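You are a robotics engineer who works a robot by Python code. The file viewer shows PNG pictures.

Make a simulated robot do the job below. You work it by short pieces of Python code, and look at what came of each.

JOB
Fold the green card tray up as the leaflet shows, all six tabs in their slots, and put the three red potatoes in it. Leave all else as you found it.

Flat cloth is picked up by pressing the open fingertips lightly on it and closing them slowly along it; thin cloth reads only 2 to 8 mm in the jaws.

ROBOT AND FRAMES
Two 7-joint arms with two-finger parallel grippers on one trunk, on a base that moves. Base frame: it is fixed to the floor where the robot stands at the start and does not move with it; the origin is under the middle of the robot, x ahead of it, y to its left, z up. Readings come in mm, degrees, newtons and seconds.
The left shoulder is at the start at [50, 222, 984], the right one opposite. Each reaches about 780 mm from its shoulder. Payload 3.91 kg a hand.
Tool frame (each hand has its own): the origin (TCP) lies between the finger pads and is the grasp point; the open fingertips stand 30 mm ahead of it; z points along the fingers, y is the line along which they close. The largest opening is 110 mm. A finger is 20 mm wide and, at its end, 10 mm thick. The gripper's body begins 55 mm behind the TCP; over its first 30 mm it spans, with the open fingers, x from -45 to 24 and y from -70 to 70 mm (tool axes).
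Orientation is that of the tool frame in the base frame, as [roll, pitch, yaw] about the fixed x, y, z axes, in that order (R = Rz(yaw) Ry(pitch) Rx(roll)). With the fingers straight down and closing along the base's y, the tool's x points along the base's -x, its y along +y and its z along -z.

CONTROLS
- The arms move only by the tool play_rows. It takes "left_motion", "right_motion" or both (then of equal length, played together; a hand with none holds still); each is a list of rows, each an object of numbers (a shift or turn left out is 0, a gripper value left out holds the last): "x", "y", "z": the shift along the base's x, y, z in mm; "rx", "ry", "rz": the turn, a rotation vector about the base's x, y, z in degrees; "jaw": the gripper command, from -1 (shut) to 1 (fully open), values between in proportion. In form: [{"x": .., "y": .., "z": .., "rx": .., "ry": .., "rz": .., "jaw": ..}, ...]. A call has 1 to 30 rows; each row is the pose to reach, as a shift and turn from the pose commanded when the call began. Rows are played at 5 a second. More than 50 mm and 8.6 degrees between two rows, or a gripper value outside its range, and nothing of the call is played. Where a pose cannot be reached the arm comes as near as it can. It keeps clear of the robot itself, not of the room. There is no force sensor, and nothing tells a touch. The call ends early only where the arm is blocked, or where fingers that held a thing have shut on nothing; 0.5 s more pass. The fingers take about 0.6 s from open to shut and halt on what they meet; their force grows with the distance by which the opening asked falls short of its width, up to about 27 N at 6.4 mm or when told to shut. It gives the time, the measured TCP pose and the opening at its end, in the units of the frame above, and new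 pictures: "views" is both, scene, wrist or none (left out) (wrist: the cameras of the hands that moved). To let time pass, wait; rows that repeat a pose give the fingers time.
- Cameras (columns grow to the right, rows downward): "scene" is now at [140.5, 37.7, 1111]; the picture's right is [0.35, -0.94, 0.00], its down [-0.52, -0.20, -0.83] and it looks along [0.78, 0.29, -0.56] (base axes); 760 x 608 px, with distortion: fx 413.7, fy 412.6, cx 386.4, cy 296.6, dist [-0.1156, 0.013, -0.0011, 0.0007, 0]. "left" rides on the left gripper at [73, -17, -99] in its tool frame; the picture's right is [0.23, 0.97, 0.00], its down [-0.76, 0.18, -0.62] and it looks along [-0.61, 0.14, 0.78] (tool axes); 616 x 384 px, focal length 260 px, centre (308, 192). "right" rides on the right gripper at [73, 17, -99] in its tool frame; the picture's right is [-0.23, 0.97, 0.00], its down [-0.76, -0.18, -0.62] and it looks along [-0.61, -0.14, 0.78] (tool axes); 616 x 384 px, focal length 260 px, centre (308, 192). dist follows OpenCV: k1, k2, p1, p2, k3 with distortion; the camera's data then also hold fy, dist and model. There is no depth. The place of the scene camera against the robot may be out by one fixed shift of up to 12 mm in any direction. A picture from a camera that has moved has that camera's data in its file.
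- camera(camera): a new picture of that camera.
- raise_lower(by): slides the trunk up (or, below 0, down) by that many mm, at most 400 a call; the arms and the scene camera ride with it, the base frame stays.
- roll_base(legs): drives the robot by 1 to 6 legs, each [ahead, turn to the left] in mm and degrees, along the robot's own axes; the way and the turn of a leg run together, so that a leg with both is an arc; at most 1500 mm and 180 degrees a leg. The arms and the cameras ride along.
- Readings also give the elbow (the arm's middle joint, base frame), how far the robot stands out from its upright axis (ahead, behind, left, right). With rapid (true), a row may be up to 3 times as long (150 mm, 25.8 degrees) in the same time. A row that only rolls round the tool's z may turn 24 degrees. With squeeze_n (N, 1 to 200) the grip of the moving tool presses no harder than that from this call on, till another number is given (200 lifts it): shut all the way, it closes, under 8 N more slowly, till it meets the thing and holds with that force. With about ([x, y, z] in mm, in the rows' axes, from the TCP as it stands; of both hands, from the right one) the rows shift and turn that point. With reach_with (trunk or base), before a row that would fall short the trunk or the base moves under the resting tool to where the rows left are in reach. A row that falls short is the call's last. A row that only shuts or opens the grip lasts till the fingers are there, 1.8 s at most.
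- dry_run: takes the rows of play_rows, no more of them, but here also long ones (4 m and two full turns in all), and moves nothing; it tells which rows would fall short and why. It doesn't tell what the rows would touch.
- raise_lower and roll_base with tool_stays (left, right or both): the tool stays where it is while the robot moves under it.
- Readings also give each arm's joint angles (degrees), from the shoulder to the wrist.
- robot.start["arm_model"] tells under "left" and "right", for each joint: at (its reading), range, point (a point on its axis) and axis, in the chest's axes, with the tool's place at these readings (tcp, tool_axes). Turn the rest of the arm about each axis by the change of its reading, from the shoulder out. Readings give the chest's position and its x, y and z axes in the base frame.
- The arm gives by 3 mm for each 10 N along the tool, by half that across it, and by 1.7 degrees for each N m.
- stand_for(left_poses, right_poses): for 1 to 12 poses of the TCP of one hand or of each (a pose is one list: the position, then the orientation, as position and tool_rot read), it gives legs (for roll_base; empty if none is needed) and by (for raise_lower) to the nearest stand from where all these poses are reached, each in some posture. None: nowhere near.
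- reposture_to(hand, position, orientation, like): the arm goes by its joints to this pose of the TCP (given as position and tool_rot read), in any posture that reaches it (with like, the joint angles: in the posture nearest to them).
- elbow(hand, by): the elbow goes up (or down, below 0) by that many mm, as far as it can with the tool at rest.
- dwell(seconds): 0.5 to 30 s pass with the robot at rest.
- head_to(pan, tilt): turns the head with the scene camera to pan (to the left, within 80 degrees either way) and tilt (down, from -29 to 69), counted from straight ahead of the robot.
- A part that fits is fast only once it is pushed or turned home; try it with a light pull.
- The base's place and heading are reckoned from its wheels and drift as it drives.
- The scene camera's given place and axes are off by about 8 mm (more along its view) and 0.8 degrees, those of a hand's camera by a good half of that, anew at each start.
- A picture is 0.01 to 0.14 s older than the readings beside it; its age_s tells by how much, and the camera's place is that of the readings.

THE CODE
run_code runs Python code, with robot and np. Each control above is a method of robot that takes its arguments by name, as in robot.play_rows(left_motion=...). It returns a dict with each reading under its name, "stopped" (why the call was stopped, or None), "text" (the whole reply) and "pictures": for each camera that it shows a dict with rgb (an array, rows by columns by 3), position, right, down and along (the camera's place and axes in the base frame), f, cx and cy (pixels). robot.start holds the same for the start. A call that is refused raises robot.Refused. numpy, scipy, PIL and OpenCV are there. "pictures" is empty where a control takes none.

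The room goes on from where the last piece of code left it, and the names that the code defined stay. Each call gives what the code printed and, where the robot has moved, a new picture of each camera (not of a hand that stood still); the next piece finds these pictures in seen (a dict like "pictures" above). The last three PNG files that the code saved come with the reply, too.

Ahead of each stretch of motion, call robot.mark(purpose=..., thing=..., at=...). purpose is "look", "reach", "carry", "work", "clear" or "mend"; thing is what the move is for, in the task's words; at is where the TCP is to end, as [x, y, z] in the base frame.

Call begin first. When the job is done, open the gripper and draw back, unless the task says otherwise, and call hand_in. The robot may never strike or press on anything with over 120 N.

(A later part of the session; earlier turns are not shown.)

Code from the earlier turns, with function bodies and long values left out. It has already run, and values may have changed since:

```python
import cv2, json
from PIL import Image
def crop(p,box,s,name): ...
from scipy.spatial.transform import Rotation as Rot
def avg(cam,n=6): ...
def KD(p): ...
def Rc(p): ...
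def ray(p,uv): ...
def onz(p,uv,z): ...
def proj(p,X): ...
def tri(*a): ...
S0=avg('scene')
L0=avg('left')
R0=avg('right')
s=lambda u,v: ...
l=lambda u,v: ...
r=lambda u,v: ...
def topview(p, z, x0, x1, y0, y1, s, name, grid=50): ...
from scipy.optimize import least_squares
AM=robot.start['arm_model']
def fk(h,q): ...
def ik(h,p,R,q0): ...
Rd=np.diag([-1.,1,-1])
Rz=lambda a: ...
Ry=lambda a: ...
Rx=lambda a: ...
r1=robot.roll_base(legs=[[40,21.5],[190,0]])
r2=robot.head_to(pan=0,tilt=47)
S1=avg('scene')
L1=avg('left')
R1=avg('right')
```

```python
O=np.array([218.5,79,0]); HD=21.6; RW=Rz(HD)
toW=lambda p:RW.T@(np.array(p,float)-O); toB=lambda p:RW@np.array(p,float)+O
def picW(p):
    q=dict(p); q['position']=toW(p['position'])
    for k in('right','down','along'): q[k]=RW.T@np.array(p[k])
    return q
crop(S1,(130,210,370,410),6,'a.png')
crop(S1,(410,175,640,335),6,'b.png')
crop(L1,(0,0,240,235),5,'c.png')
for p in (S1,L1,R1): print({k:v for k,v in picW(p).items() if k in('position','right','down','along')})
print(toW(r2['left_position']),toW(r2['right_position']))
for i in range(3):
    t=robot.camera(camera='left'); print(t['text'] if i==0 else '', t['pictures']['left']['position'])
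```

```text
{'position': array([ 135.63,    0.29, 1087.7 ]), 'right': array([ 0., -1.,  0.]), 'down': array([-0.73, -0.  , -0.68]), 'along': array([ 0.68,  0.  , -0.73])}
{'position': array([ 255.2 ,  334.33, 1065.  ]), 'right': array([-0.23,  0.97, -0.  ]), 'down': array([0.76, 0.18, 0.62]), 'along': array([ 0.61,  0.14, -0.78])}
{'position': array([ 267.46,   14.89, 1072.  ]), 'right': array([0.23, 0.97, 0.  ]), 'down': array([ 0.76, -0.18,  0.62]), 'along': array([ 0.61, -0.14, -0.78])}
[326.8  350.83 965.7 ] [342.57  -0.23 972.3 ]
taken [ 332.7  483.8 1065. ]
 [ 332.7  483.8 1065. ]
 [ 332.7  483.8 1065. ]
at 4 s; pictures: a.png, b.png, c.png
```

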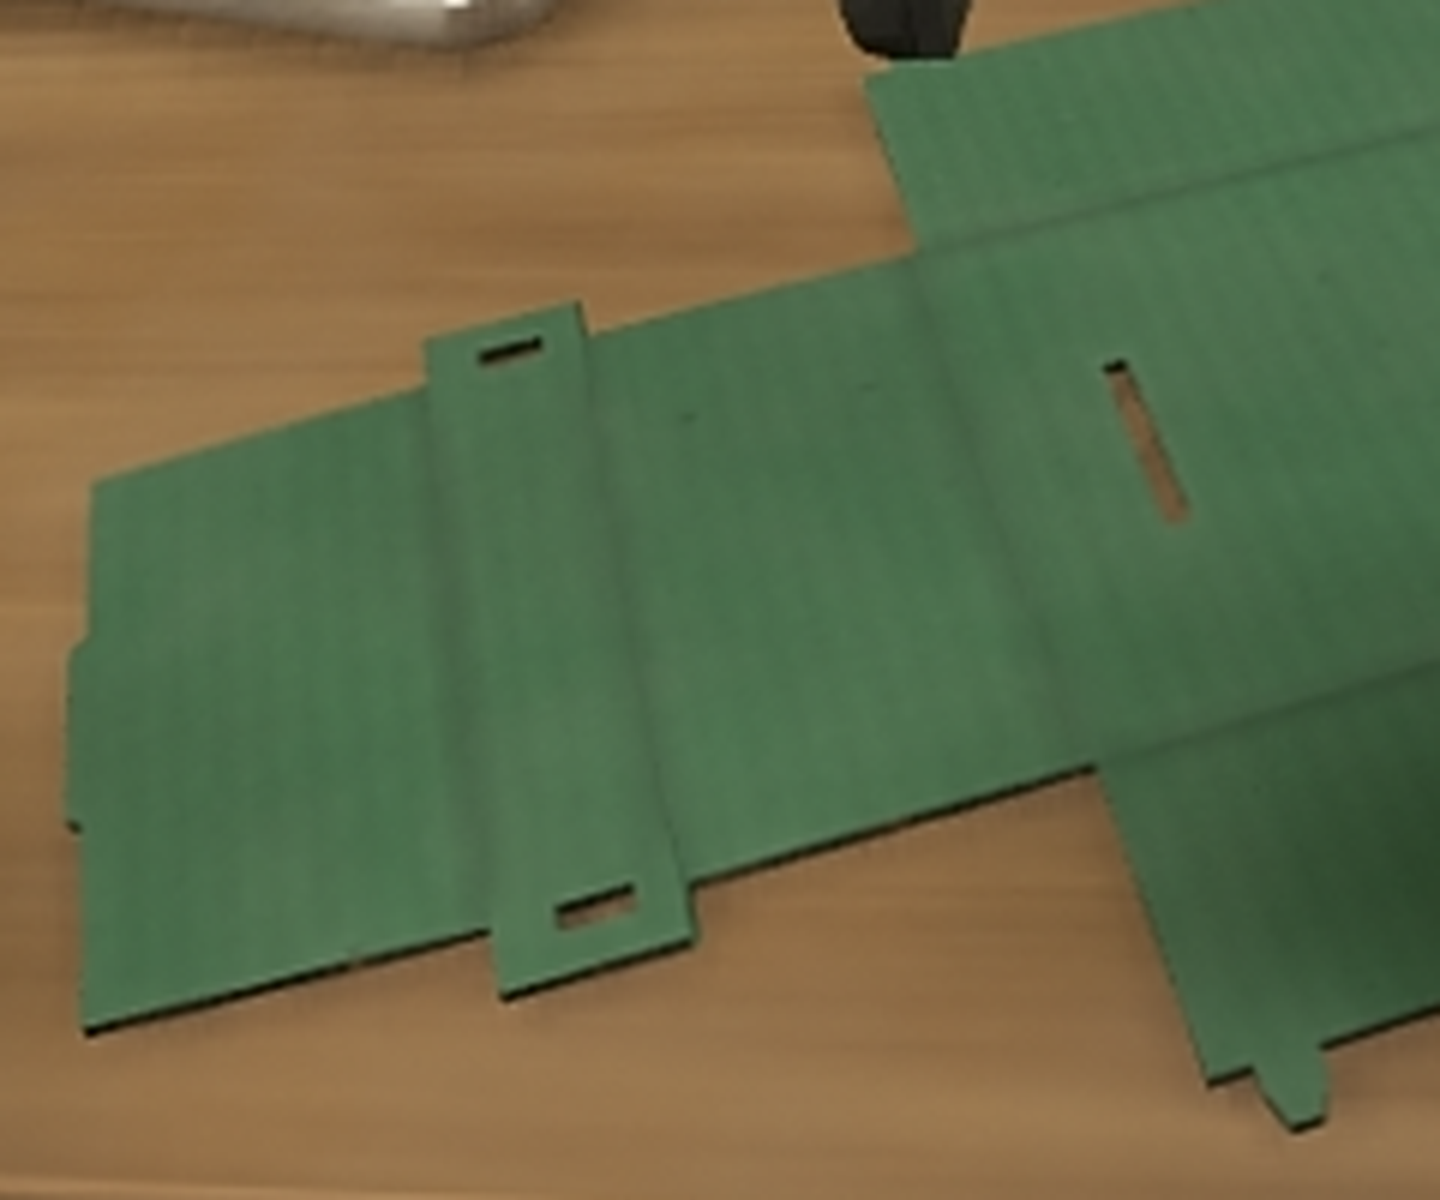

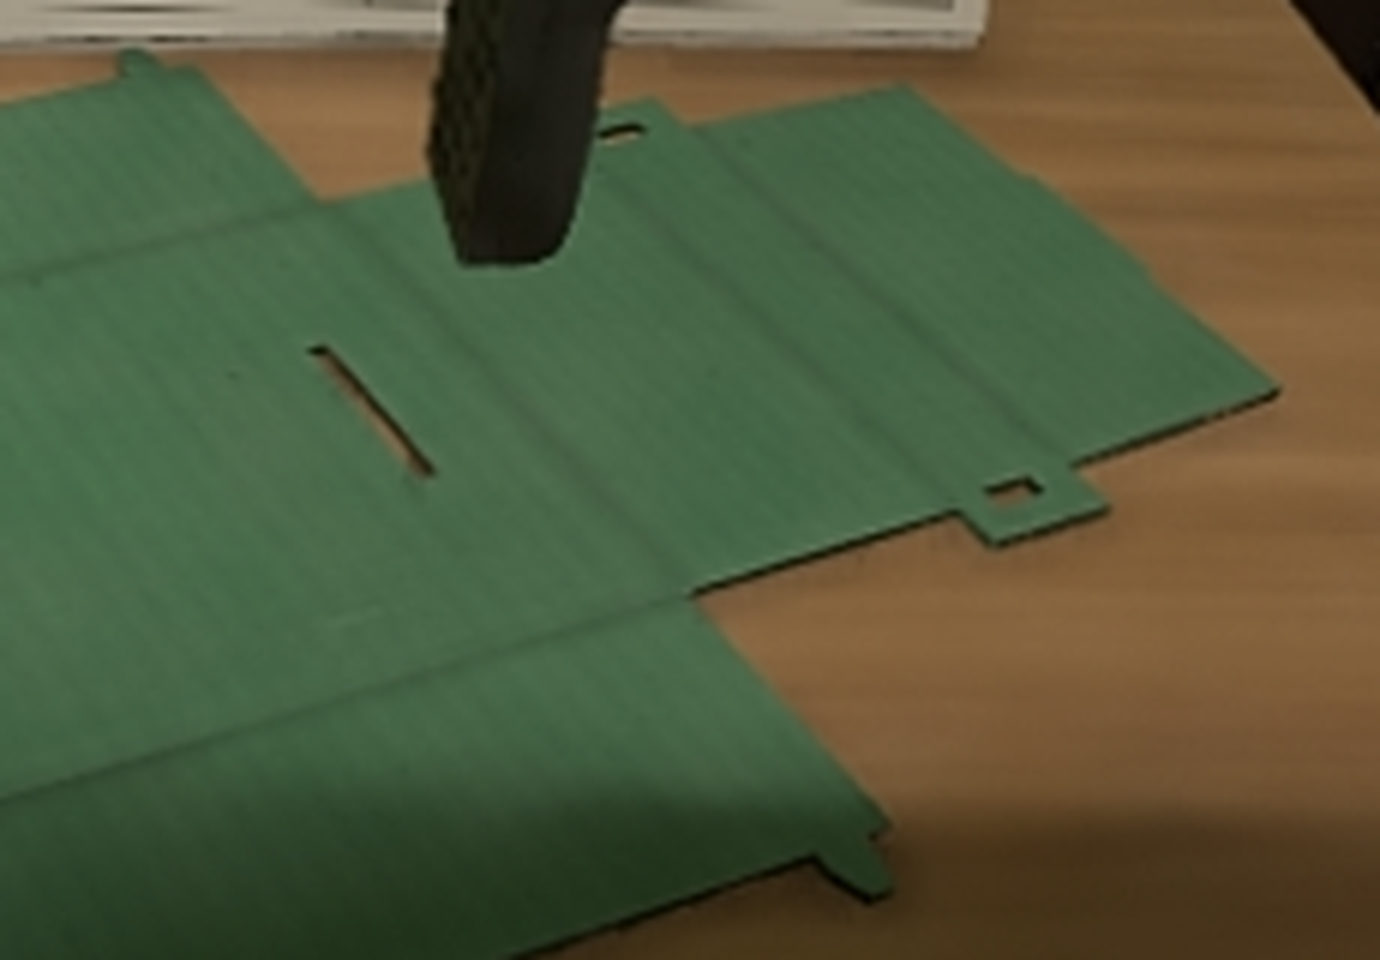

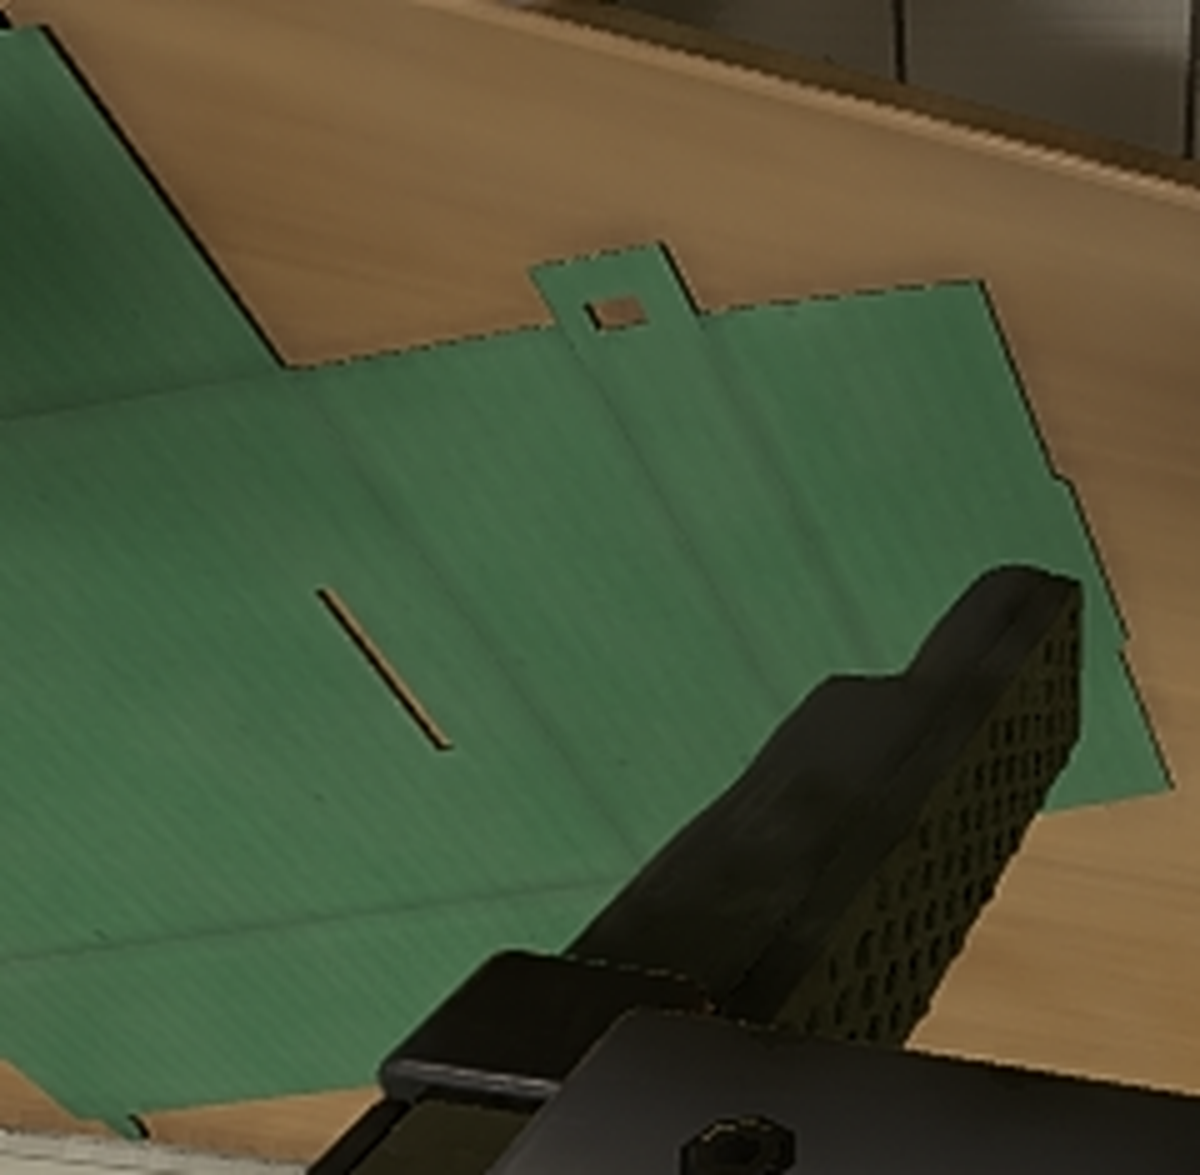

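```python
crop(R1,(320,0,560,225),5,'a.png')
def gam(p,g=0.6):
    a=p['rgb'] if isinstance(p,dict) else p
    return (255*(a/255.)**g).astype(np.uint8)
def mosaic(items,s,name,cols=3,g=0.6):
    ims=[np.array(Image.fromarray(gam(p,g)).crop(b).resize(((b[2]-b[0])*s,(b[3]-b[1])*s),Image.LANCZOS)) for p,b in items]
    while len(ims)%cols: ims.append(ims[0]*0)
    Image.fromarray(np.vstack([np.hstack(ims[i:i+cols]) for i in range(0,len(ims),cols)])).save(name)
mosaic([(S1,(250,170,310,230)),(L1,(170,100,230,160)),(R1,(170,145,230,205)),(S1,(465,170,525,230)),(L1,(380,145,440,205)),(R1,(395,105,455,165))],8,'b.png')
crop(R1,(180,140,320,270),8,'c.png')
```

```text
at 4 s; pictures: a.png, b.png, c.png
```

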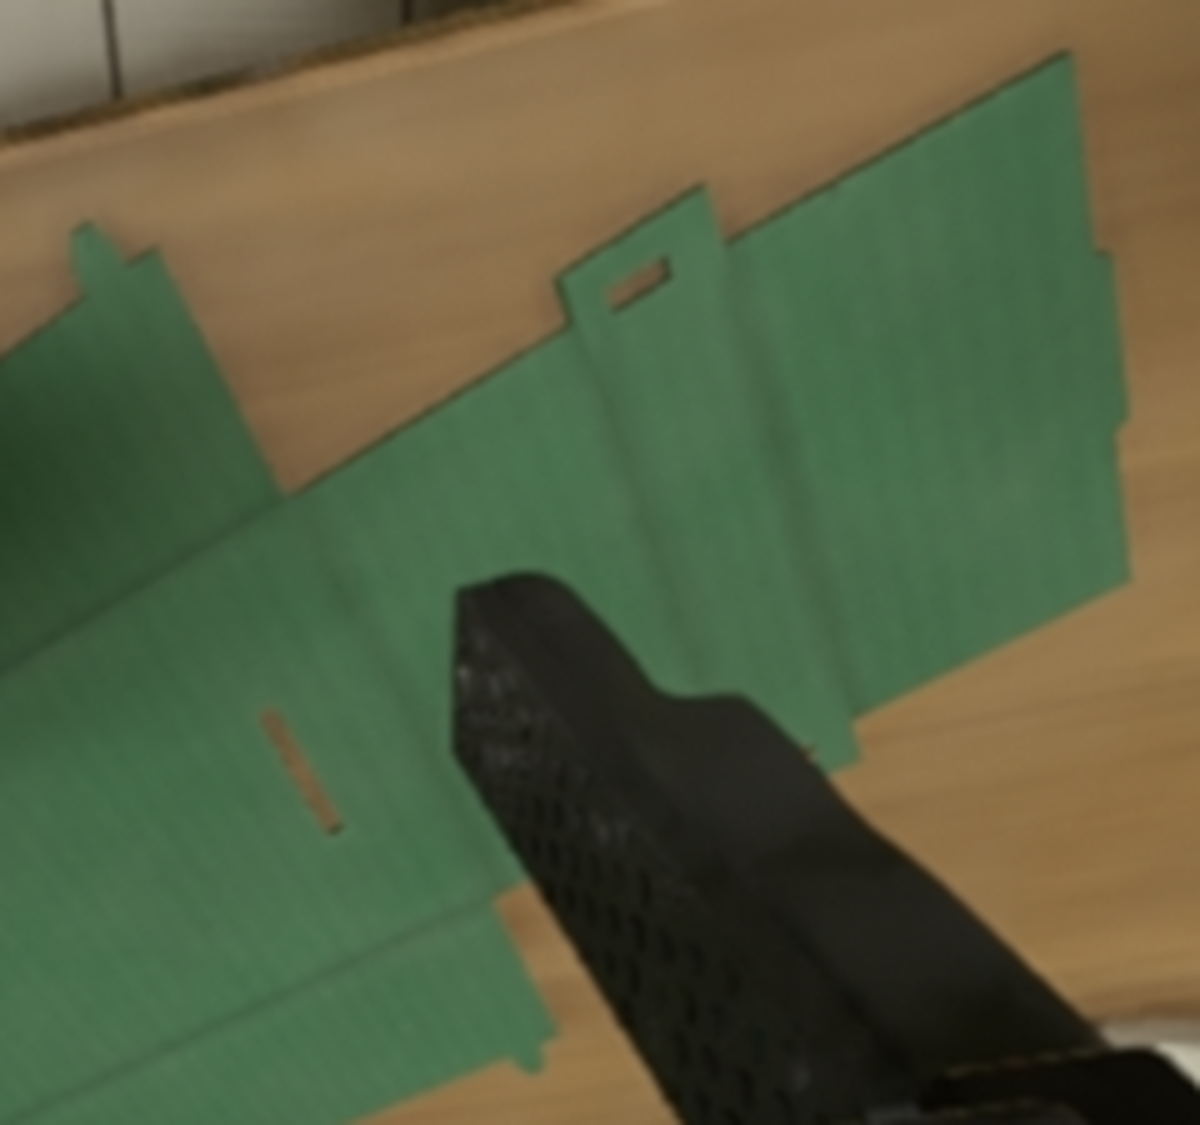

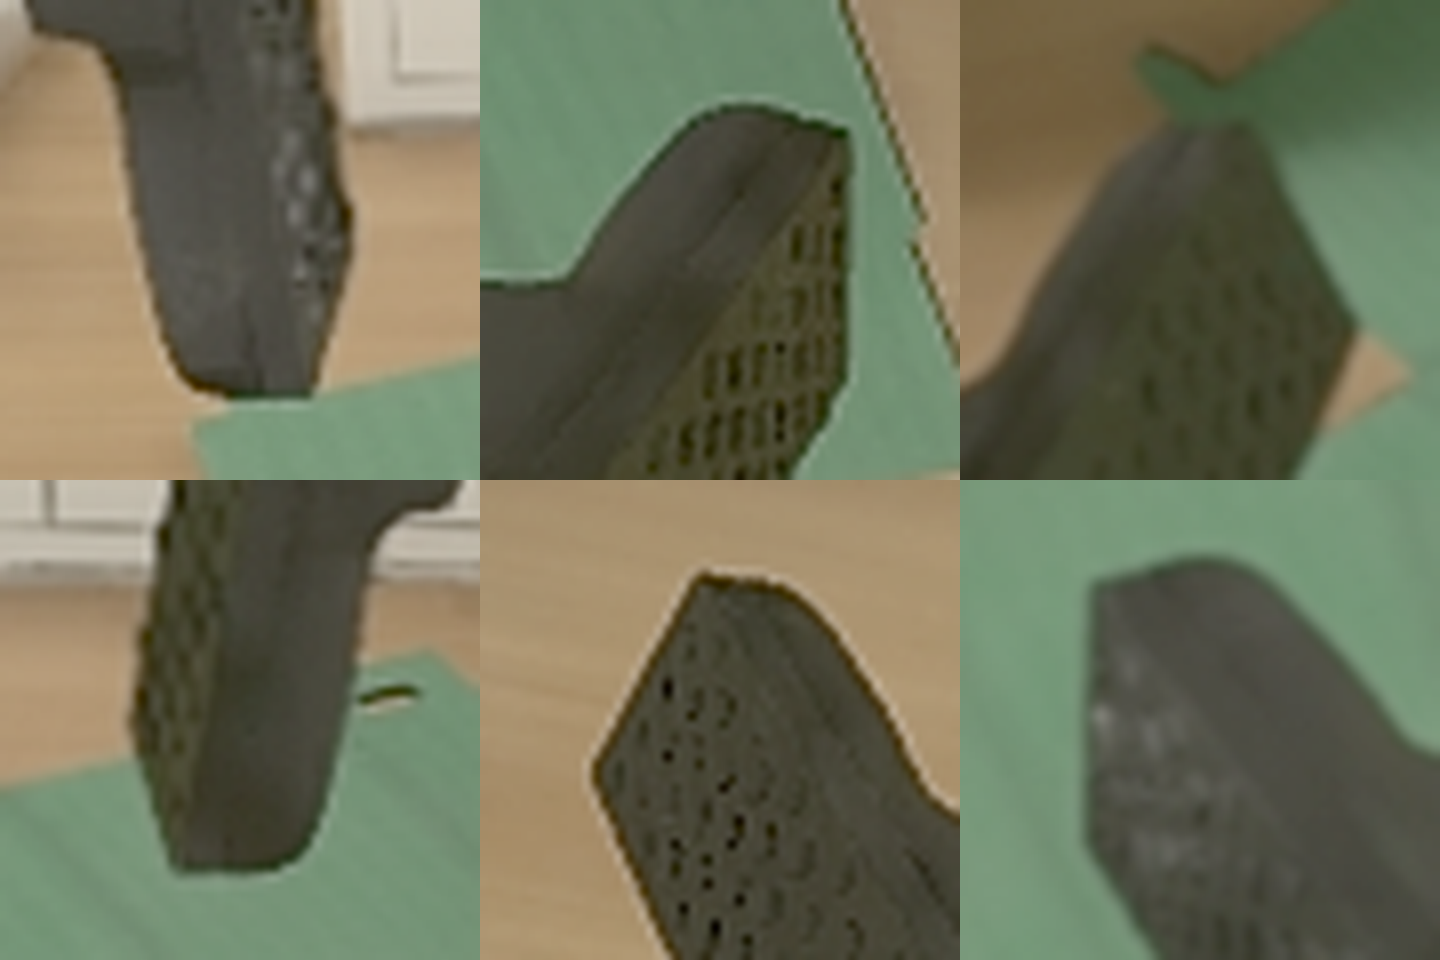

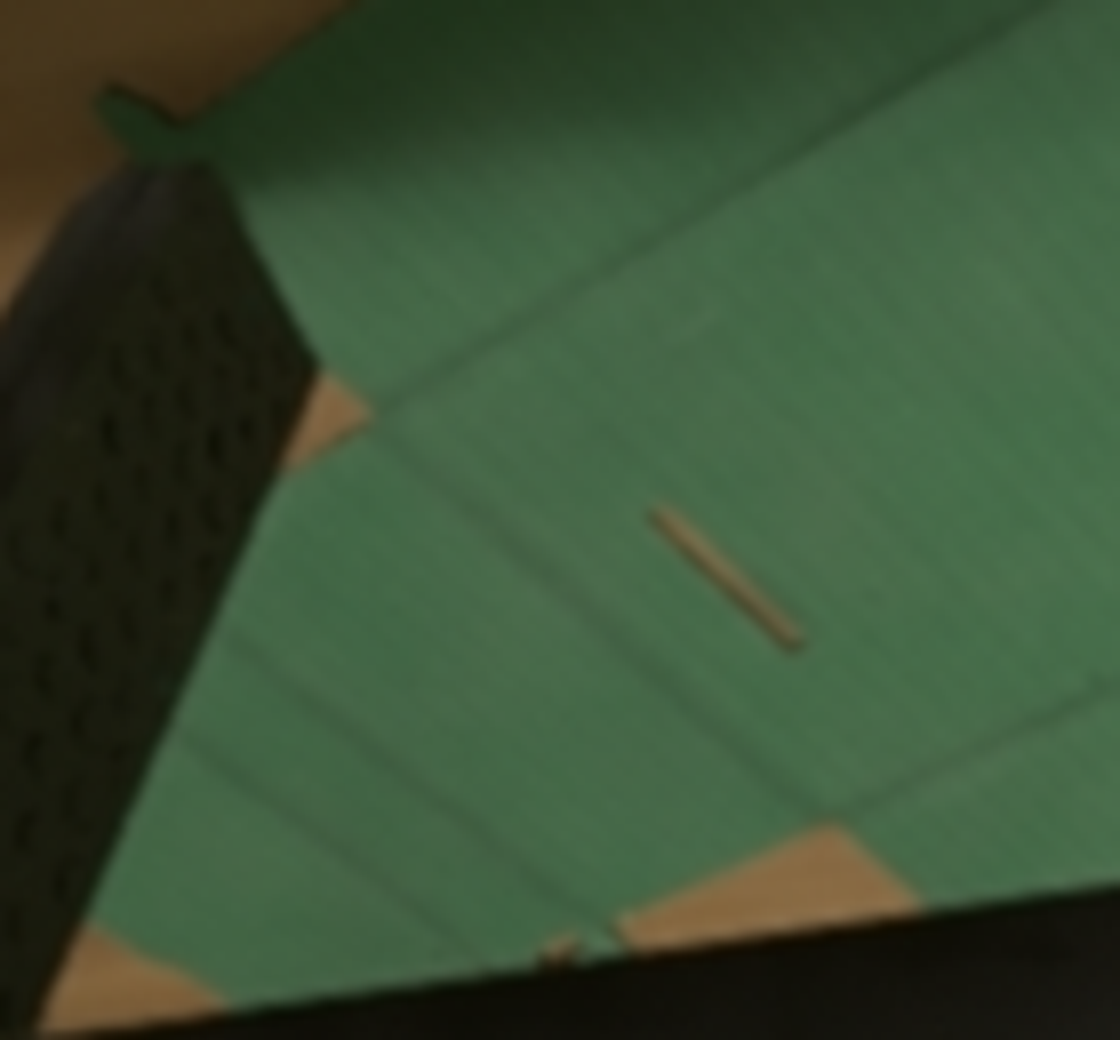

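```python
def cr(x0,y0,s_): return lambda u,v:(x0+u/s_,y0+v/s_)
sa=cr(130,210,6); sb=cr(410,175,6); la=cr(0,0,5); ra=cr(320,0,5); rb=cr(180,140,8); s0b=cr(380,220,7)
# feature, sx (-1 near), sy (+1 left)
OBS={'S1':[('flap',-1,1,sa(85,1027)),('flap',1,1,sa(92,485)),('ear1',-1,1,sa(501,993)),('ear1',1,1,sa(425,343)),('ear2',-1,1,sa(698,936)),('ear2',1,1,sa(579,301)),
 ('in1',-1,1,sa(492,927)),('in1',1,1,sa(428,384)),('in2',-1,1,sa(690,884)),('in2',1,1,sa(586,338)),('base',-1,1,sa(1095,763)),('base',1,1,sa(919,251)),('wall',-1,1,sa(1210,1079)),('wall',1,1,sa(864,78)),
 ('tab',-1,1,sa(1310,1119)),('slot',1,1,sa(1115,361)),('slot',-1,1,sa(1180,521)),('rs',1,1,sa(511,354)),('rs',-1,1,sa(596,908)),('ft',-1,1,sa(66,821)),('ft',1,1,sa(69,652)),
 ('flap',-1,-1,sb(1280,388)),('flap',1,-1,sb(907,86)),('ear1',-1,-1,sb(1111,506)),('ear1',1,-1,sb(653,98)),('ear2',-1,-1,sb(997,542)),('in1',-1,-1,sb(1069,463)),('in1',1,-1,sb(688,127)),('in2',-1,-1,sb(958,509)),
 ('base',-1,-1,sb(689,592)),('base',1,-1,sb(320,203)),('wall',-1,-1,sb(891,824)),('wall',1,-1,sb(194,66)),('tab',-1,-1,sb(882,893)),('tab',1,-1,sb(131,50)),('slot',1,-1,sb(317,346)),('slot',-1,-1,sb(428,477)),('rs',-1,-1,sb(1014,491)),('rs',1,-1,sb(620,133))],
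'L1':[('flap',-1,1,la(981,282)),('flap',1,1,la(1171,789)),('ear1',-1,1,la(659,243)),('ear2',-1,1,la(528,270)),('in1',-1,1,la(697,318)),('in2',-1,1,la(559,325)),('base',-1,1,la(285,370)),('wall',-1,1,la(42,27)),('wall',1,1,la(0,0)),('tab',1,1,la(135,1137)),('slot',-1,1,la(323,590)),('slot',1,1,la(447,749)),('rs',-1,1,la(617,313)),('ft',-1,1,la(1069,481)),('ft',1,1,la(1129,641))],
'R1':[('flap',-1,1,ra(1072,52)),('flap',1,1,ra(1130,579)),('ear1',-1,1,ra(707,186)),('ear1',1,1,ra(861,760)),('ear2',-1,1,ra(560,280)),('in1',-1,1,ra(725,246)),('in1',1,1,ra(853,720)),('in2',-1,1,ra(575,325)),('base',-1,1,ra(288,500)),('base',1,1,ra(494,899)),('wall',-1,1,ra(160,248)),('wall',1,1,ra(558,1030)),('tab',-1,1,ra(82,228)),('tab',1,1,ra(537,1072)),('slot',-1,1,ra(268,712)),('slot',1,1,ra(337,832)),('rs',-1,1,ra(639,285)),('ft',-1,1,ra(1112,255)),('ft',1,1,ra(1128,417)),
 ('base',-1,-1,rb(375,413)),('base',1,-1,rb(835,820)),('slot',-1,-1,rb(655,508)),('slot',1,-1,rb(800,651)),('in2',1,-1,rb(610,917))],
'S0':[('flap',-1,1,s(97,822)),('flap',1,1,s(78,488)),('ear1',-1,1,s(445,793)),('ear2',-1,1,s(604,757)),('base',-1,1,s(927,648)),('wall',-1,1,s(1018,833)),('base',1,1,s(768,335)),('wall',1,1,s(718,222)),('flap',-1,-1,s0b(1168,299)),('base',1,-1,s0b(353,190)),('wall',1,-1,s0b(250,102)),('ear2',-1,-1,s0b(908,405))],
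'L0':[('flap',-1,1,l(979,135)),('flap',1,1,l(1183,457)),('ear1',-1,1,l(717,196)),('ear2',-1,1,l(617,245)),('base',-1,1,l(438,370)),('wall',-1,1,l(272,207))],
'R0':[('ear1',-1,1,r(1295,188)),('ear2',-1,1,r(1138,296)),('base',-1,1,r(838,528)),('wall',-1,1,r(695,403)),('base',1,1,r(1115,765)),('wall',1,1,r(1210,853))]}
OBS['L1']=[o for o in OBS['L1'] if o[3]!=(0,0)]
PICS=dict(S0=S0,L0=L0,R0=R0,S1=S1,L1=L1,R1=R1); PICS={k:picW(v) for k,v in PICS.items()}
F0=dict(flap=(65,289),ear1=(80,222),ear2=(80,191),in1=(66,222),in2=(69,191),base=(69,120),wall=(133,120),tab=(145,108),slot=(22,92),rs=(68,206),ft=(20,292))
FN=list(F0)
def poseW(rd,h): return toW(rd[h+'_position']), RW.T@Rot.from_euler('xyz',rd[h+'_tool_rot'],degrees=True).as_matrix()
m=lambda x0,y0,ox,oy:(lambda u,v:(x0+(u-ox)/8,y0+(v-oy)/8))
FO=[('S1','right',(1,1),m(250,170,0,0)(314,397)),('S1','right',(-1,1),m(250,170,0,0)(354,228)),('S1','right',(1,-1),m(465,170,0,480)(175,874)),('S1','right',(-1,-1),m(465,170,0,480)(129,718)),
('L1','left',(1,-1),m(170,100,480,0)(850,130)),('L1','left',(-1,-1),m(170,100,480,0)(846,382)),('L1','left',(1,1),m(380,145,480,480)(701,573)),('L1','left',(-1,1),m(380,145,480,480)(591,772)),
('R1','right',(1,-1),m(170,145,960,0)(1244,120)),('R1','right',(-1,-1),m(170,145,960,0)(1358,325)),('R1','right',(1,1),m(395,105,960,480)(1091,583)),('R1','right',(-1,1),m(395,105,960,480)(1084,842))]
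def corr(p,e):
    q=dict(p); R=Rc(p); q['position']=p['position']+R@e[:3]; R=R@Rot.from_rotvec(np.radians(e[3:6])).as_matrix()
    q['right'],q['down'],q['along']=R.T; return q
def unpack(x):
    return dict(S=x[0:6],L=x[6:12],R=x[12:18]),x[18:22],x[22:25],x[25:25+3*len(FN)].reshape(-1,3),x[-36:].reshape(6,6)
def res(x,zs=3):
    E,c,od,F,N=unpack(x); out=[]
    cp={k:corr(corr(p,N[i]),E[k[0]]) for i,(k,p) in enumerate(PICS.items())}
    for k,ob in OBS.items():
        X=np.array([F[FN.index(n)]*[a,b,1] for n,a,b,_ in ob])
        X=X@Rz(c[3]+(od[2] if k[1]=='0' else 0)).T+c[:3]+([od[0],od[1],0] if k[1]=='0' else 0)
        out+=list(((proj(cp[k],X)-[o[3] for o in ob])/0.4).ravel())
    for k,h,sg,uv in FO:
        p,R=poseW(r2,h); out+=list((proj(corr(PICS[k],E[k[0]]),p+R@[10*sg[0],55*sg[1],30])[0]-uv)/1.5)
    out+=list(E['S']/[8,8,8,.8,.8,.8])+list(E['L']/[3,3,3,.4,.4,.4])+list(E['R']/[3,3,3,.4,.4,.4])+list(od/[8,8,1])+list(F[:,2]/zs)+[F[FN.index('slot'),2]*10,F[FN.index('base'),2]*10]+list((N/[.6,.6,.6,.08,.08,.08]).ravel())
    return np.array(out)
x0=np.r_[np.zeros(18),500,-12,755,21.5,0,0,0,np.array([list(F0[n])+[0] for n in FN]).ravel(),np.zeros(36)]
sol=least_squares(res,x0,loss='soft_l1'); E,c,od,F,N=unpack(sol.x)
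sd=np.sqrt(np.diag(np.linalg.inv(sol.jac.T@sol.jac)))
print(sol.cost,len(sol.fun),E,c,od,sd[:25])
for n,f_,s_ in zip(FN,F,unpack(sd)[3]): print(n,f_,s_)
no=sum(len(v) for v in OBS.values())*2; print(np.abs(sol.fun[:no]).max(),sol.fun[no:no+24]*1.5)
```

```text
377.0707458394359 296 {'S': array([ 0.  ,  2.99, 12.24,  0.95, -0.04,  0.06]), 'L': array([-2.69,  0.78, -4.54,  0.11, -0.13,  0.04]), 'R': array([ 2.24, -1.26,  7.21, -0.17,  0.3 , -0.47])} [503.33 -15.   760.54  21.74] [ 0.04 -1.44 -0.01] [0.92 0.68 1.06 0.11 0.16 0.14 0.72 0.84 1.01 0.22 0.19 0.15 0.58 0.67 0.89 0.14 0.15 0.16 1.33 0.89 1.37 0.18 1.17 1.09 0.11]
flap [ 63.79 284.74  -0.42] [0.31 1.03 0.32]
ear1 [ 80.73 220.52  -0.21] [0.37 0.82 0.32]
ear2 [ 80.7  190.26  -0.02] [0.38 0.73 0.34]
in1 [ 67.02 220.94  -0.24] [0.36 0.83 0.37]
in2 [ 69.71 189.86  -0.66] [0.36 0.75 0.38]
base [ 70.29 123.17  -0.03] [0.33 0.51 0.1 ]
wall [133.41 122.77  -0.58] [0.49 0.53 0.3 ]
tab [145.82 111.14   0.05] [0.58 0.51 0.47]
slot [22.75 95.    0.03] [0.23 0.43 0.1 ]
rs [ 69.91 204.13  -0.03] [0.35 0.79 0.35]
ft [ 20.   287.88  -0.33] [0.26 1.03 0.41]
303.480906906273 [ 0.53 -0.98  1.24  0.64 -0.58 -0.71 -0.65 -0.73  0.51 -1.8   0.44 -0.61 -0.29 -0.63 -1.    1.08  0.14 -1.46  1.17  0.95 -0.4  -0.69 -0.5   1.55]
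at 4 s; pictures: none, as the robot has not moved
```

```python
i=0
for k,ob in OBS.items():
    keep=[]
    for o in ob:
        e=sol.fun[i:i+2]*0.4; i+=2
        if np.abs(e).max()>0.9: print(k,o,e)
        if np.abs(e).max()<3: keep.append(o)
    OBS[k]=keep
sol=least_squares(res,sol.x,loss='soft_l1'); E,c,od,F,N=unpack(sol.x)
print(sol.cost,len(sol.fun),E,c,od)
for n,f_ in zip(FN,F): print(n,f_)
EE=dict(scene=E['S'],left=E['L'],right=E['R'])
def cal(p,cam): return corr(picW(p),EE[cam])
S1c=cal(S1,'scene'); L1c=cal(L1,'left'); R1c=cal(R1,'right')
def toC(p,c=c): return Rz(-c[3])@(p-c[:3])
for n,uv in dict(rs1=sa(554,908),rs2=sa(633,884),rs3=sa(638,908),rs4=sa(558,932),sl1=sa(1102,365),sl2=sa(1127,358),sl3=sa(1192,517),sl4=sa(1168,525),t1=sa(1253,1065),t2=sa(1319,1044),t3=sa(1294,1125),t4=sa(1326,1114),cr1=sa(1035,630),cr1b=sa(950,390),cr2=sa(650,740),cr3=sa(450,700),crN=sa(1300,700),crF=sa(1200,185),edge=(380,411),edge2=(700,407),edge3=(100,408)).items(): print(n,toC(onz(S1c,uv,c[2])),onz(S1c,uv,c[2]))
for n,uv in dict(cr1=sb(540,440),cr2=sb(800,370),cr3=sb(900,315)).items(): print(n,toC(onz(S1c,uv,c[2])))
topview(S1c,c[2],280,760,-420,480,1.6,'a.png')
```

```text
L1 ('tab', 1, 1, (27.0, 227.4)) [121.39 -12.77]
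42.18923601799624 294 {'S': array([-0.32,  2.96, 12.28,  0.96,  0.03,  0.11]), 'L': array([-2.41,  0.08, -4.58, -0.12, -0.23,  0.07]), 'R': array([ 2.37, -1.23,  7.21, -0.17,  0.25, -0.41])} [503.49 -15.28 760.66  21.67] [ 0.01 -1.77 -0.01]
flap [ 63.82 284.77  -0.45]
ear1 [ 80.73 220.56  -0.28]
ear2 [ 80.72 190.3   -0.08]
in1 [ 67.03 220.98  -0.3 ]
in2 [ 69.72 189.89  -0.72]
base [ 70.31 123.19  -0.04]
wall [133.42 122.82  -0.67]
tab [145.73 111.3   -0.36]
slot [22.75 94.95  0.04]
rs [ 69.92 204.16  -0.09]
ft [ 20.02 287.89  -0.36]
rs1 [-68.1  210.59   0.  ] [362.45 155.29 760.66]
rs2 [-67.92 197.98   0.  ] [367.27 143.64 760.66]
rs3 [-72.9  197.88   0.  ] [362.69 141.71 760.66]
rs4 [-73.   210.53   0.  ] [357.92 153.43 760.66]
sl1 [22.22 97.34  0.  ] [488.21  83.39 760.66]
sl2 [22.36 92.4   0.  ] [490.16  78.85 760.66]
sl3 [-22.89  92.62   0.  ] [448.02  62.35 760.66]
sl4 [-23.22  97.14   0.  ] [446.04  66.43 760.66]
t1 [-134.62  115.96    0.  ] [335.57  42.79 760.66]
t2 [-134.73  105.76    0.  ] [339.23  33.27 760.66]
t3 [-146.41  113.46    0.  ] [325.54  36.11 760.66]
t4 [-146.36  108.57    0.  ] [327.38  31.58 760.66]
cr1 [-38.89 125.2    0.  ] [421.12  86.72 760.66]
cr1b [ 26.21 125.87   0.  ] [481.38 111.38 760.66]
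cr2 [-39.14 191.24   0.  ] [396.51 148.   760.66]
cr3 [-17.69 222.68   0.  ] [404.84 185.14 760.66]
crN [-70.4   87.79   0.  ] [405.66  40.32 760.66]
crF [68.09 64.73  0.  ] [542.87  70.02 760.66]
edge [-169.46   90.5     0.  ] [312.59   6.26 760.66]
edge2 [-279.96 -174.97    0.  ] [ 307.9  -281.25  760.66]
edge3 [-80.68 324.63   0.  ] [308.66 256.63 760.66]
cr1 [ -21.59 -122.12    0.  ]
cr2 [ -21.77 -187.19    0.  ]
cr3 [ -13.59 -220.57    0.  ]
at 4 s; pictures: a.png
```

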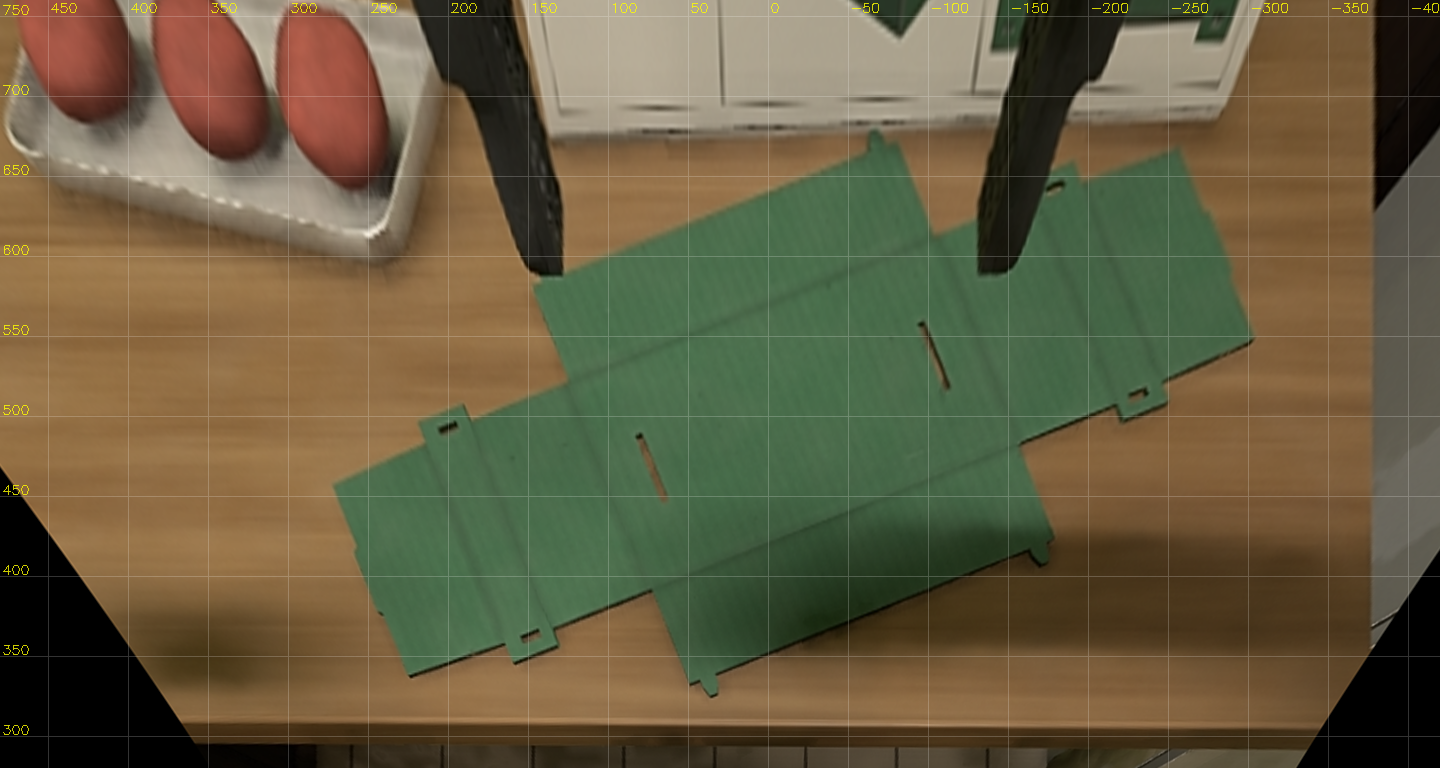

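```python
from scipy.spatial.transform import Slerp
CMD={'right':[np.array([341.8,-0.5,972.6]),Rd.copy(),110.],'left':[np.array([326.8,350,966.5]),Rd.copy(),110.]}
LAST=r2
def seg(a,b,n,ease=False):
    sl=Slerp([0,1],Rot.from_matrix([a[1],b[1]])); out=[]
    for i in range(1,n+1):
        t=i/n
        if ease: t=0.5*t+0.5*(3*t*t-2*t**3)
        out.append([np.array(a[0])*(1-t)+np.array(b[0])*t,sl(min(t,1)).as_matrix(),a[2]*(1-t)+b[2]*t])
    return out
def path(h,*wps):
    a=CMD[h]; out=[]
    for b,n in wps: out+=seg(a,b,n); a=b
    return out
def rows(h,ps):
    p0,R0_,_=CMD[h]; out=[]
    for p,R,w in ps:
        d=RW@(np.array(p)-p0); rv=RW@np.degrees(Rot.from_matrix(R@R0_.T).as_rotvec())
        out.append(dict(x=float(d[0]),y=float(d[1]),z=float(d[2]),rx=float(rv[0]),ry=float(rv[1]),rz=float(rv[2]),jaw=float(np.clip(w/55-1,-1,1))))
    return out
def rep(rd):
    for h in('left','right'):
        p,R=poseW(rd,h); print(h,p,'err',p-CMD[h][0],'rot',np.degrees(Rot.from_matrix(R@CMD[h][1].T).as_rotvec()),'w',rd[h+'_width'],np.round(rd[h+'_joint angles']))
    print('t',rd['time'],'stopped',rd['stopped'],'chest',toW(rd['chest position']))
def play(left=None,right=None,dry=False,**kw):
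    global LAST
    D={h:list(v) for h,v in(('left',left),('right',right)) if v}
    n=max(map(len,D.values()))
    for h in D: D[h]+= [D[h][-1]]*(n-len(D[h]))
    a={h+'_motion':rows(h,v) for h,v in D.items()}
    if dry: print(robot.dry_run(**a)['text']); return
    rd=robot.play_rows(**a,**kw)
    for h in D: CMD[h]=[np.array(D[h][-1][0],float),D[h][-1][1],D[h][-1][2]]
    LAST=rd; rep(rd)
    if rd['stopped']: print(rd['text'])
    return rd
def mark(purpose,thing,p): robot.mark(purpose=purpose,thing=thing,at=[float(v) for v in toB(p).round(1)])
def snap(n=4):
    global S,Lp,Rp,RAW
    RAW={k:avg(k,n) for k in('scene','left','right')}
    S,Lp,Rp=[cal(RAW[k],k) for k in('scene','left','right')]
c0=c.copy()
hp=c0[:3]+Rz(c0[3])@[0,-95,30+12]
pr=seg(CMD['right'],[hp,Rz(c0[3])@Rd,110],9,True)
play(right=pr,dry=True)
for q0 in ([92,40,94,90,90,-88,-20],):
    for p,yaw in [((520,130,890),-90),((540,45,790),-90),((320,45,790),-90),((432,270,790),0),((432,60,900),0)]:
        q,e=ik('left',np.array(p)-[0,0,984.6],Rz(yaw)@Rd,np.array(q0,float)); print(q.round(),e,fk('left',q)[2][3])
q,e=ik('left',np.array((520,130,890))-[0,0,984.6],Rz(-90)@Rd,np.array([92,40,84,90,90,-88,-20.])); qL=q
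for t in np.linspace(0,1,7):
    qq=np.array(r2['left_joint angles'])*(1-t)+q*t; p,R,pp=fk('left',qq); print(p+[0,0,984],R[:,2],pp[3])
```

```text
every row is in reach
[122. -22. 146.  52.  44.  91.  79.] 46.45483933184576 [297.19 121.11 132.79]
[  66.    0.  -43.   63.   43. -114.  -49.] 0.01991098736452441 [ 327.65  210.79 -108.35]
[  71.  -22.  146.    3.  163. -114.  -70.] 297.3967676699645 [ 309.4   121.11 -107.  ]
[130. -22. 146. 104.  55.  54. 130.] 12.056513534172105 [275.59 121.11 166.88]
[  92.  -22.  146.    3.  163. -114.    9.] 242.0393894087705 [330.49 121.11  -8.07]
[326.02 350.08 966.23] [-0. -0. -1.] [ 67.32 476.85 154.3 ]
[337.23 406.52 942.22] [ 0.08 -0.17 -0.98] [ 51.14 510.98  74.6 ]
[363.33 418.75 894.67] [ 0.1  -0.32 -0.94] [ 75.35 519.33  -5.28]
[408.13 382.27 851.86] [ 0.04 -0.41 -0.91] [133.83 501.2  -63.95]
[458.6  308.52 835.09] [-0.04 -0.4  -0.91] [210.25 458.44 -86.42]
[498.52 218.   849.5 ] [-0.08 -0.26 -0.96] [283.06 395.25 -68.51]
[520.   130.   889.39] [ 0. -0. -1.] [332.02 317.61 -17.81]
at 4 s; pictures: scene
```

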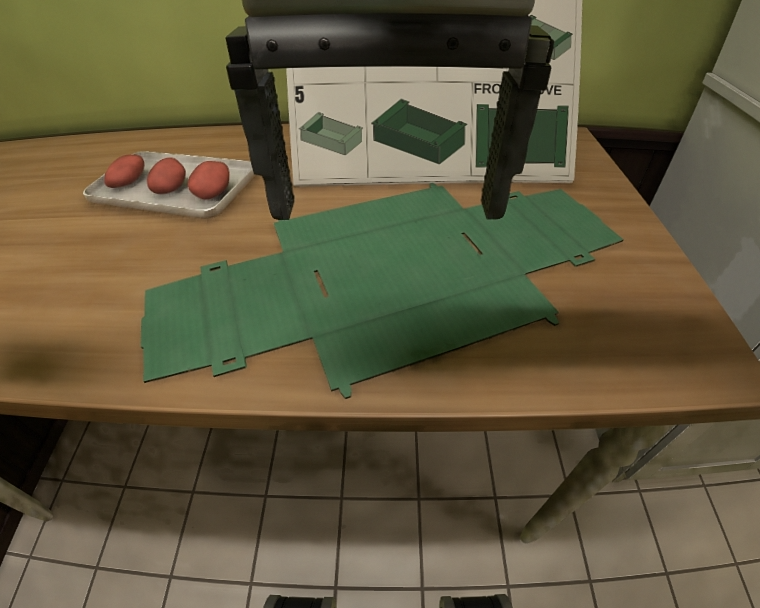

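```python
print(qL)
for p,yaw in [((500,130,910),-90),((540,45,790),-90),((320,45,790),-90),((432,270,790),0),((432,60,900),0)]:
    q,e=ik('left',np.array(p)-[0,0,984.6],Rz(yaw)@Rd,np.array([96,25,-88,80,85,-95,-20.])); print(q.round(),round(e,2),fk('left',q)[2][3])
mark('reach','green card tray',hp)
rd=play(right=pr); snap(); SNAP2=(dict(RAW),rd)
```

```text
[  84.45   22.05  -61.4    75.22   77.35 -114.    -40.83]
[  99.   28.  -82.   80.   96. -103.  -36.] 0.0 [318.43 343.59  46.56]
[ 88.  11. -88.  63.  88. -91. -38.] 0.01 [345.92 258.67  -7.74]
[ 88.  26. -89. 121.  89. -91.   5.] 0.01 [326.59 333.53  -7.77]
[ 89.  59. -90. 106.  89. -90.  47.] 0.02 [220.81 466.69  -2.93]
[103.  24. -87.  94. 103. -97.  71.] 0.02 [322.53 324.07  65.66]
left [326.71 350.87 965.8 ] err [-0.09  0.87 -0.7 ] rot [-0.  -0.1 -0.1] w 110.2 [  1. 120.  16. 115. 124. -91.  29.]
right [ 539.94 -102.89  801.8 ] err [ 1.38  0.68 -0.86] rot [ 0.13 -0.06  0.03] w 110.1 [  92.   21.  -92.   70.  -88.   89. -152.]
t 6.4 stopped None chest [ -0.69  -0.37 984.9 ]
at 6 s; pictures: scene, right
```

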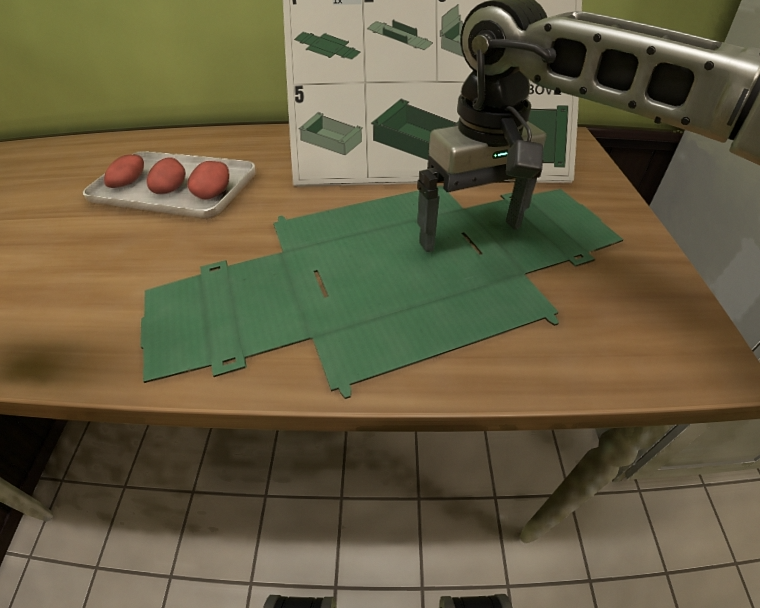

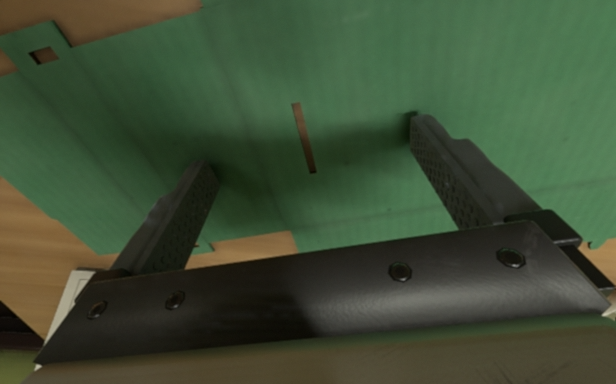

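```python
A_,B_,HW,HE,WR,HF=70.,125.,63.5,65.,30.,65.
def card(c,ang=None):
    # returns polygons (inner/top face); ang: N,F,L1,L2,L3,R1,R2,R3
    g=dict(N=0,F=0,L1=0,L2=0,L3=0,R1=0,R2=0,R3=0); g.update(ang or {}); P={}
    P['base']=[(-A_,-B_,0),(A_,-B_,0),(A_,B_,0),(-A_,B_,0)]
    for k,sx in(('N',-1),('F',1)):
        a=np.radians(g[k]); pl=[(0,-123),(HW,-123),(HW,-116),(HW+6,-116),(HW+12,-113.5),(HW+12,-108.5),(HW+6,-106),(HW,-106)]
        pl+=[(d,-y) for d,y in pl[::-1]]
        P[k]=[(sx*(A_+d*np.cos(a)),y,d*np.sin(a)) for d,y in pl]
    for k,sy in(('L',1),('R',-1)):
        P[k+'s']=[(-22.7,sy*92.5,0),(22.7,sy*92.5,0),(22.7,sy*97.4,0),(-22.7,sy*97.4,0)]
        o=np.array([0,sy*B_,0.]); a=0
        for i,(ln,w0,w1) in enumerate(((HE,70,70),(WR,80.7,80.7),(HF,67,64))):
            a+=np.radians(g[k+str(i+1)]); d=np.array([0,sy*np.cos(a),np.sin(a)]); f=lambda x,t:o+d*t+[x,0,0]
            if i<2: P[k+str(i+1)]=[f(-w0,0),f(-w1,ln),f(w1,ln),f(w0,0)]
            else: P[k+'3']=[f(-w0,0),f(-w1,ln),f(-21,ln),f(-20,ln+3),f(20,ln+3),f(21,ln),f(w1,ln),f(w0,0)]
            if i==1:
                for nm,sx in(('n',-1),('f',1)): P[k+nm]=[f(sx*67.5,7.8),f(sx*72.5,7.8),f(sx*72.5,20.4),f(sx*67.5,20.4)]
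            o=o+d*ln
    return {k:np.array(v,float)@Rz(c[3]).T+c[:3] for k,v in P.items()}
def fingers(p,R,w):
    out={}
    for sg in(1,-1):
        out[sg]=np.array([(10,sg*w/2,-20),(10,sg*w/2,30),(-10,sg*w/2,30),(-10,sg*w/2,-20)])@R.T+p
    return out
def over(p,polys,name,box=None,s=2,g=0.8):
    H,W_=p['rgb'].shape[:2]; box=box or (0,0,W_,H)
    im=np.array(Image.fromarray(gam(p,g)).crop(box).resize((int((box[2]-box[0])*s),int((box[3]-box[1])*s)),Image.LANCZOS))
    for X in polys:
        X=np.vstack([np.linspace(X[i],X[(i+1)%len(X)],12) for i in range(len(X))])
        Xc=(X-p['position'])@Rc(p); ok=(Xc[:,2]>10)&(np.hypot(Xc[:,0],Xc[:,1])<1.6*Xc[:,2])
        uv=(proj(p,X)-box[:2])*s-0.5
        for i in range(len(X)-1):
            if ok[i] and ok[i+1]: cv2.line(im,tuple((uv[i]*16).astype(int)),tuple((uv[i+1]*16).astype(int)),(255,255,0),1,cv2.LINE_AA,4)
    Image.fromarray(im).save(name)
def allp(c,ang=None):
    out=list(card(c,ang).values())
    for h in('left','right'): out+=list(fingers(*poseW(LAST,h),LAST[h+'_width']).values())
    return out
over(Rp,allp(c0),'a.png',s=2.4); over(S,allp(c0),'b.png',(380,150,640,340),5)
```

```text
at 6 s; pictures: a.png, b.png
```

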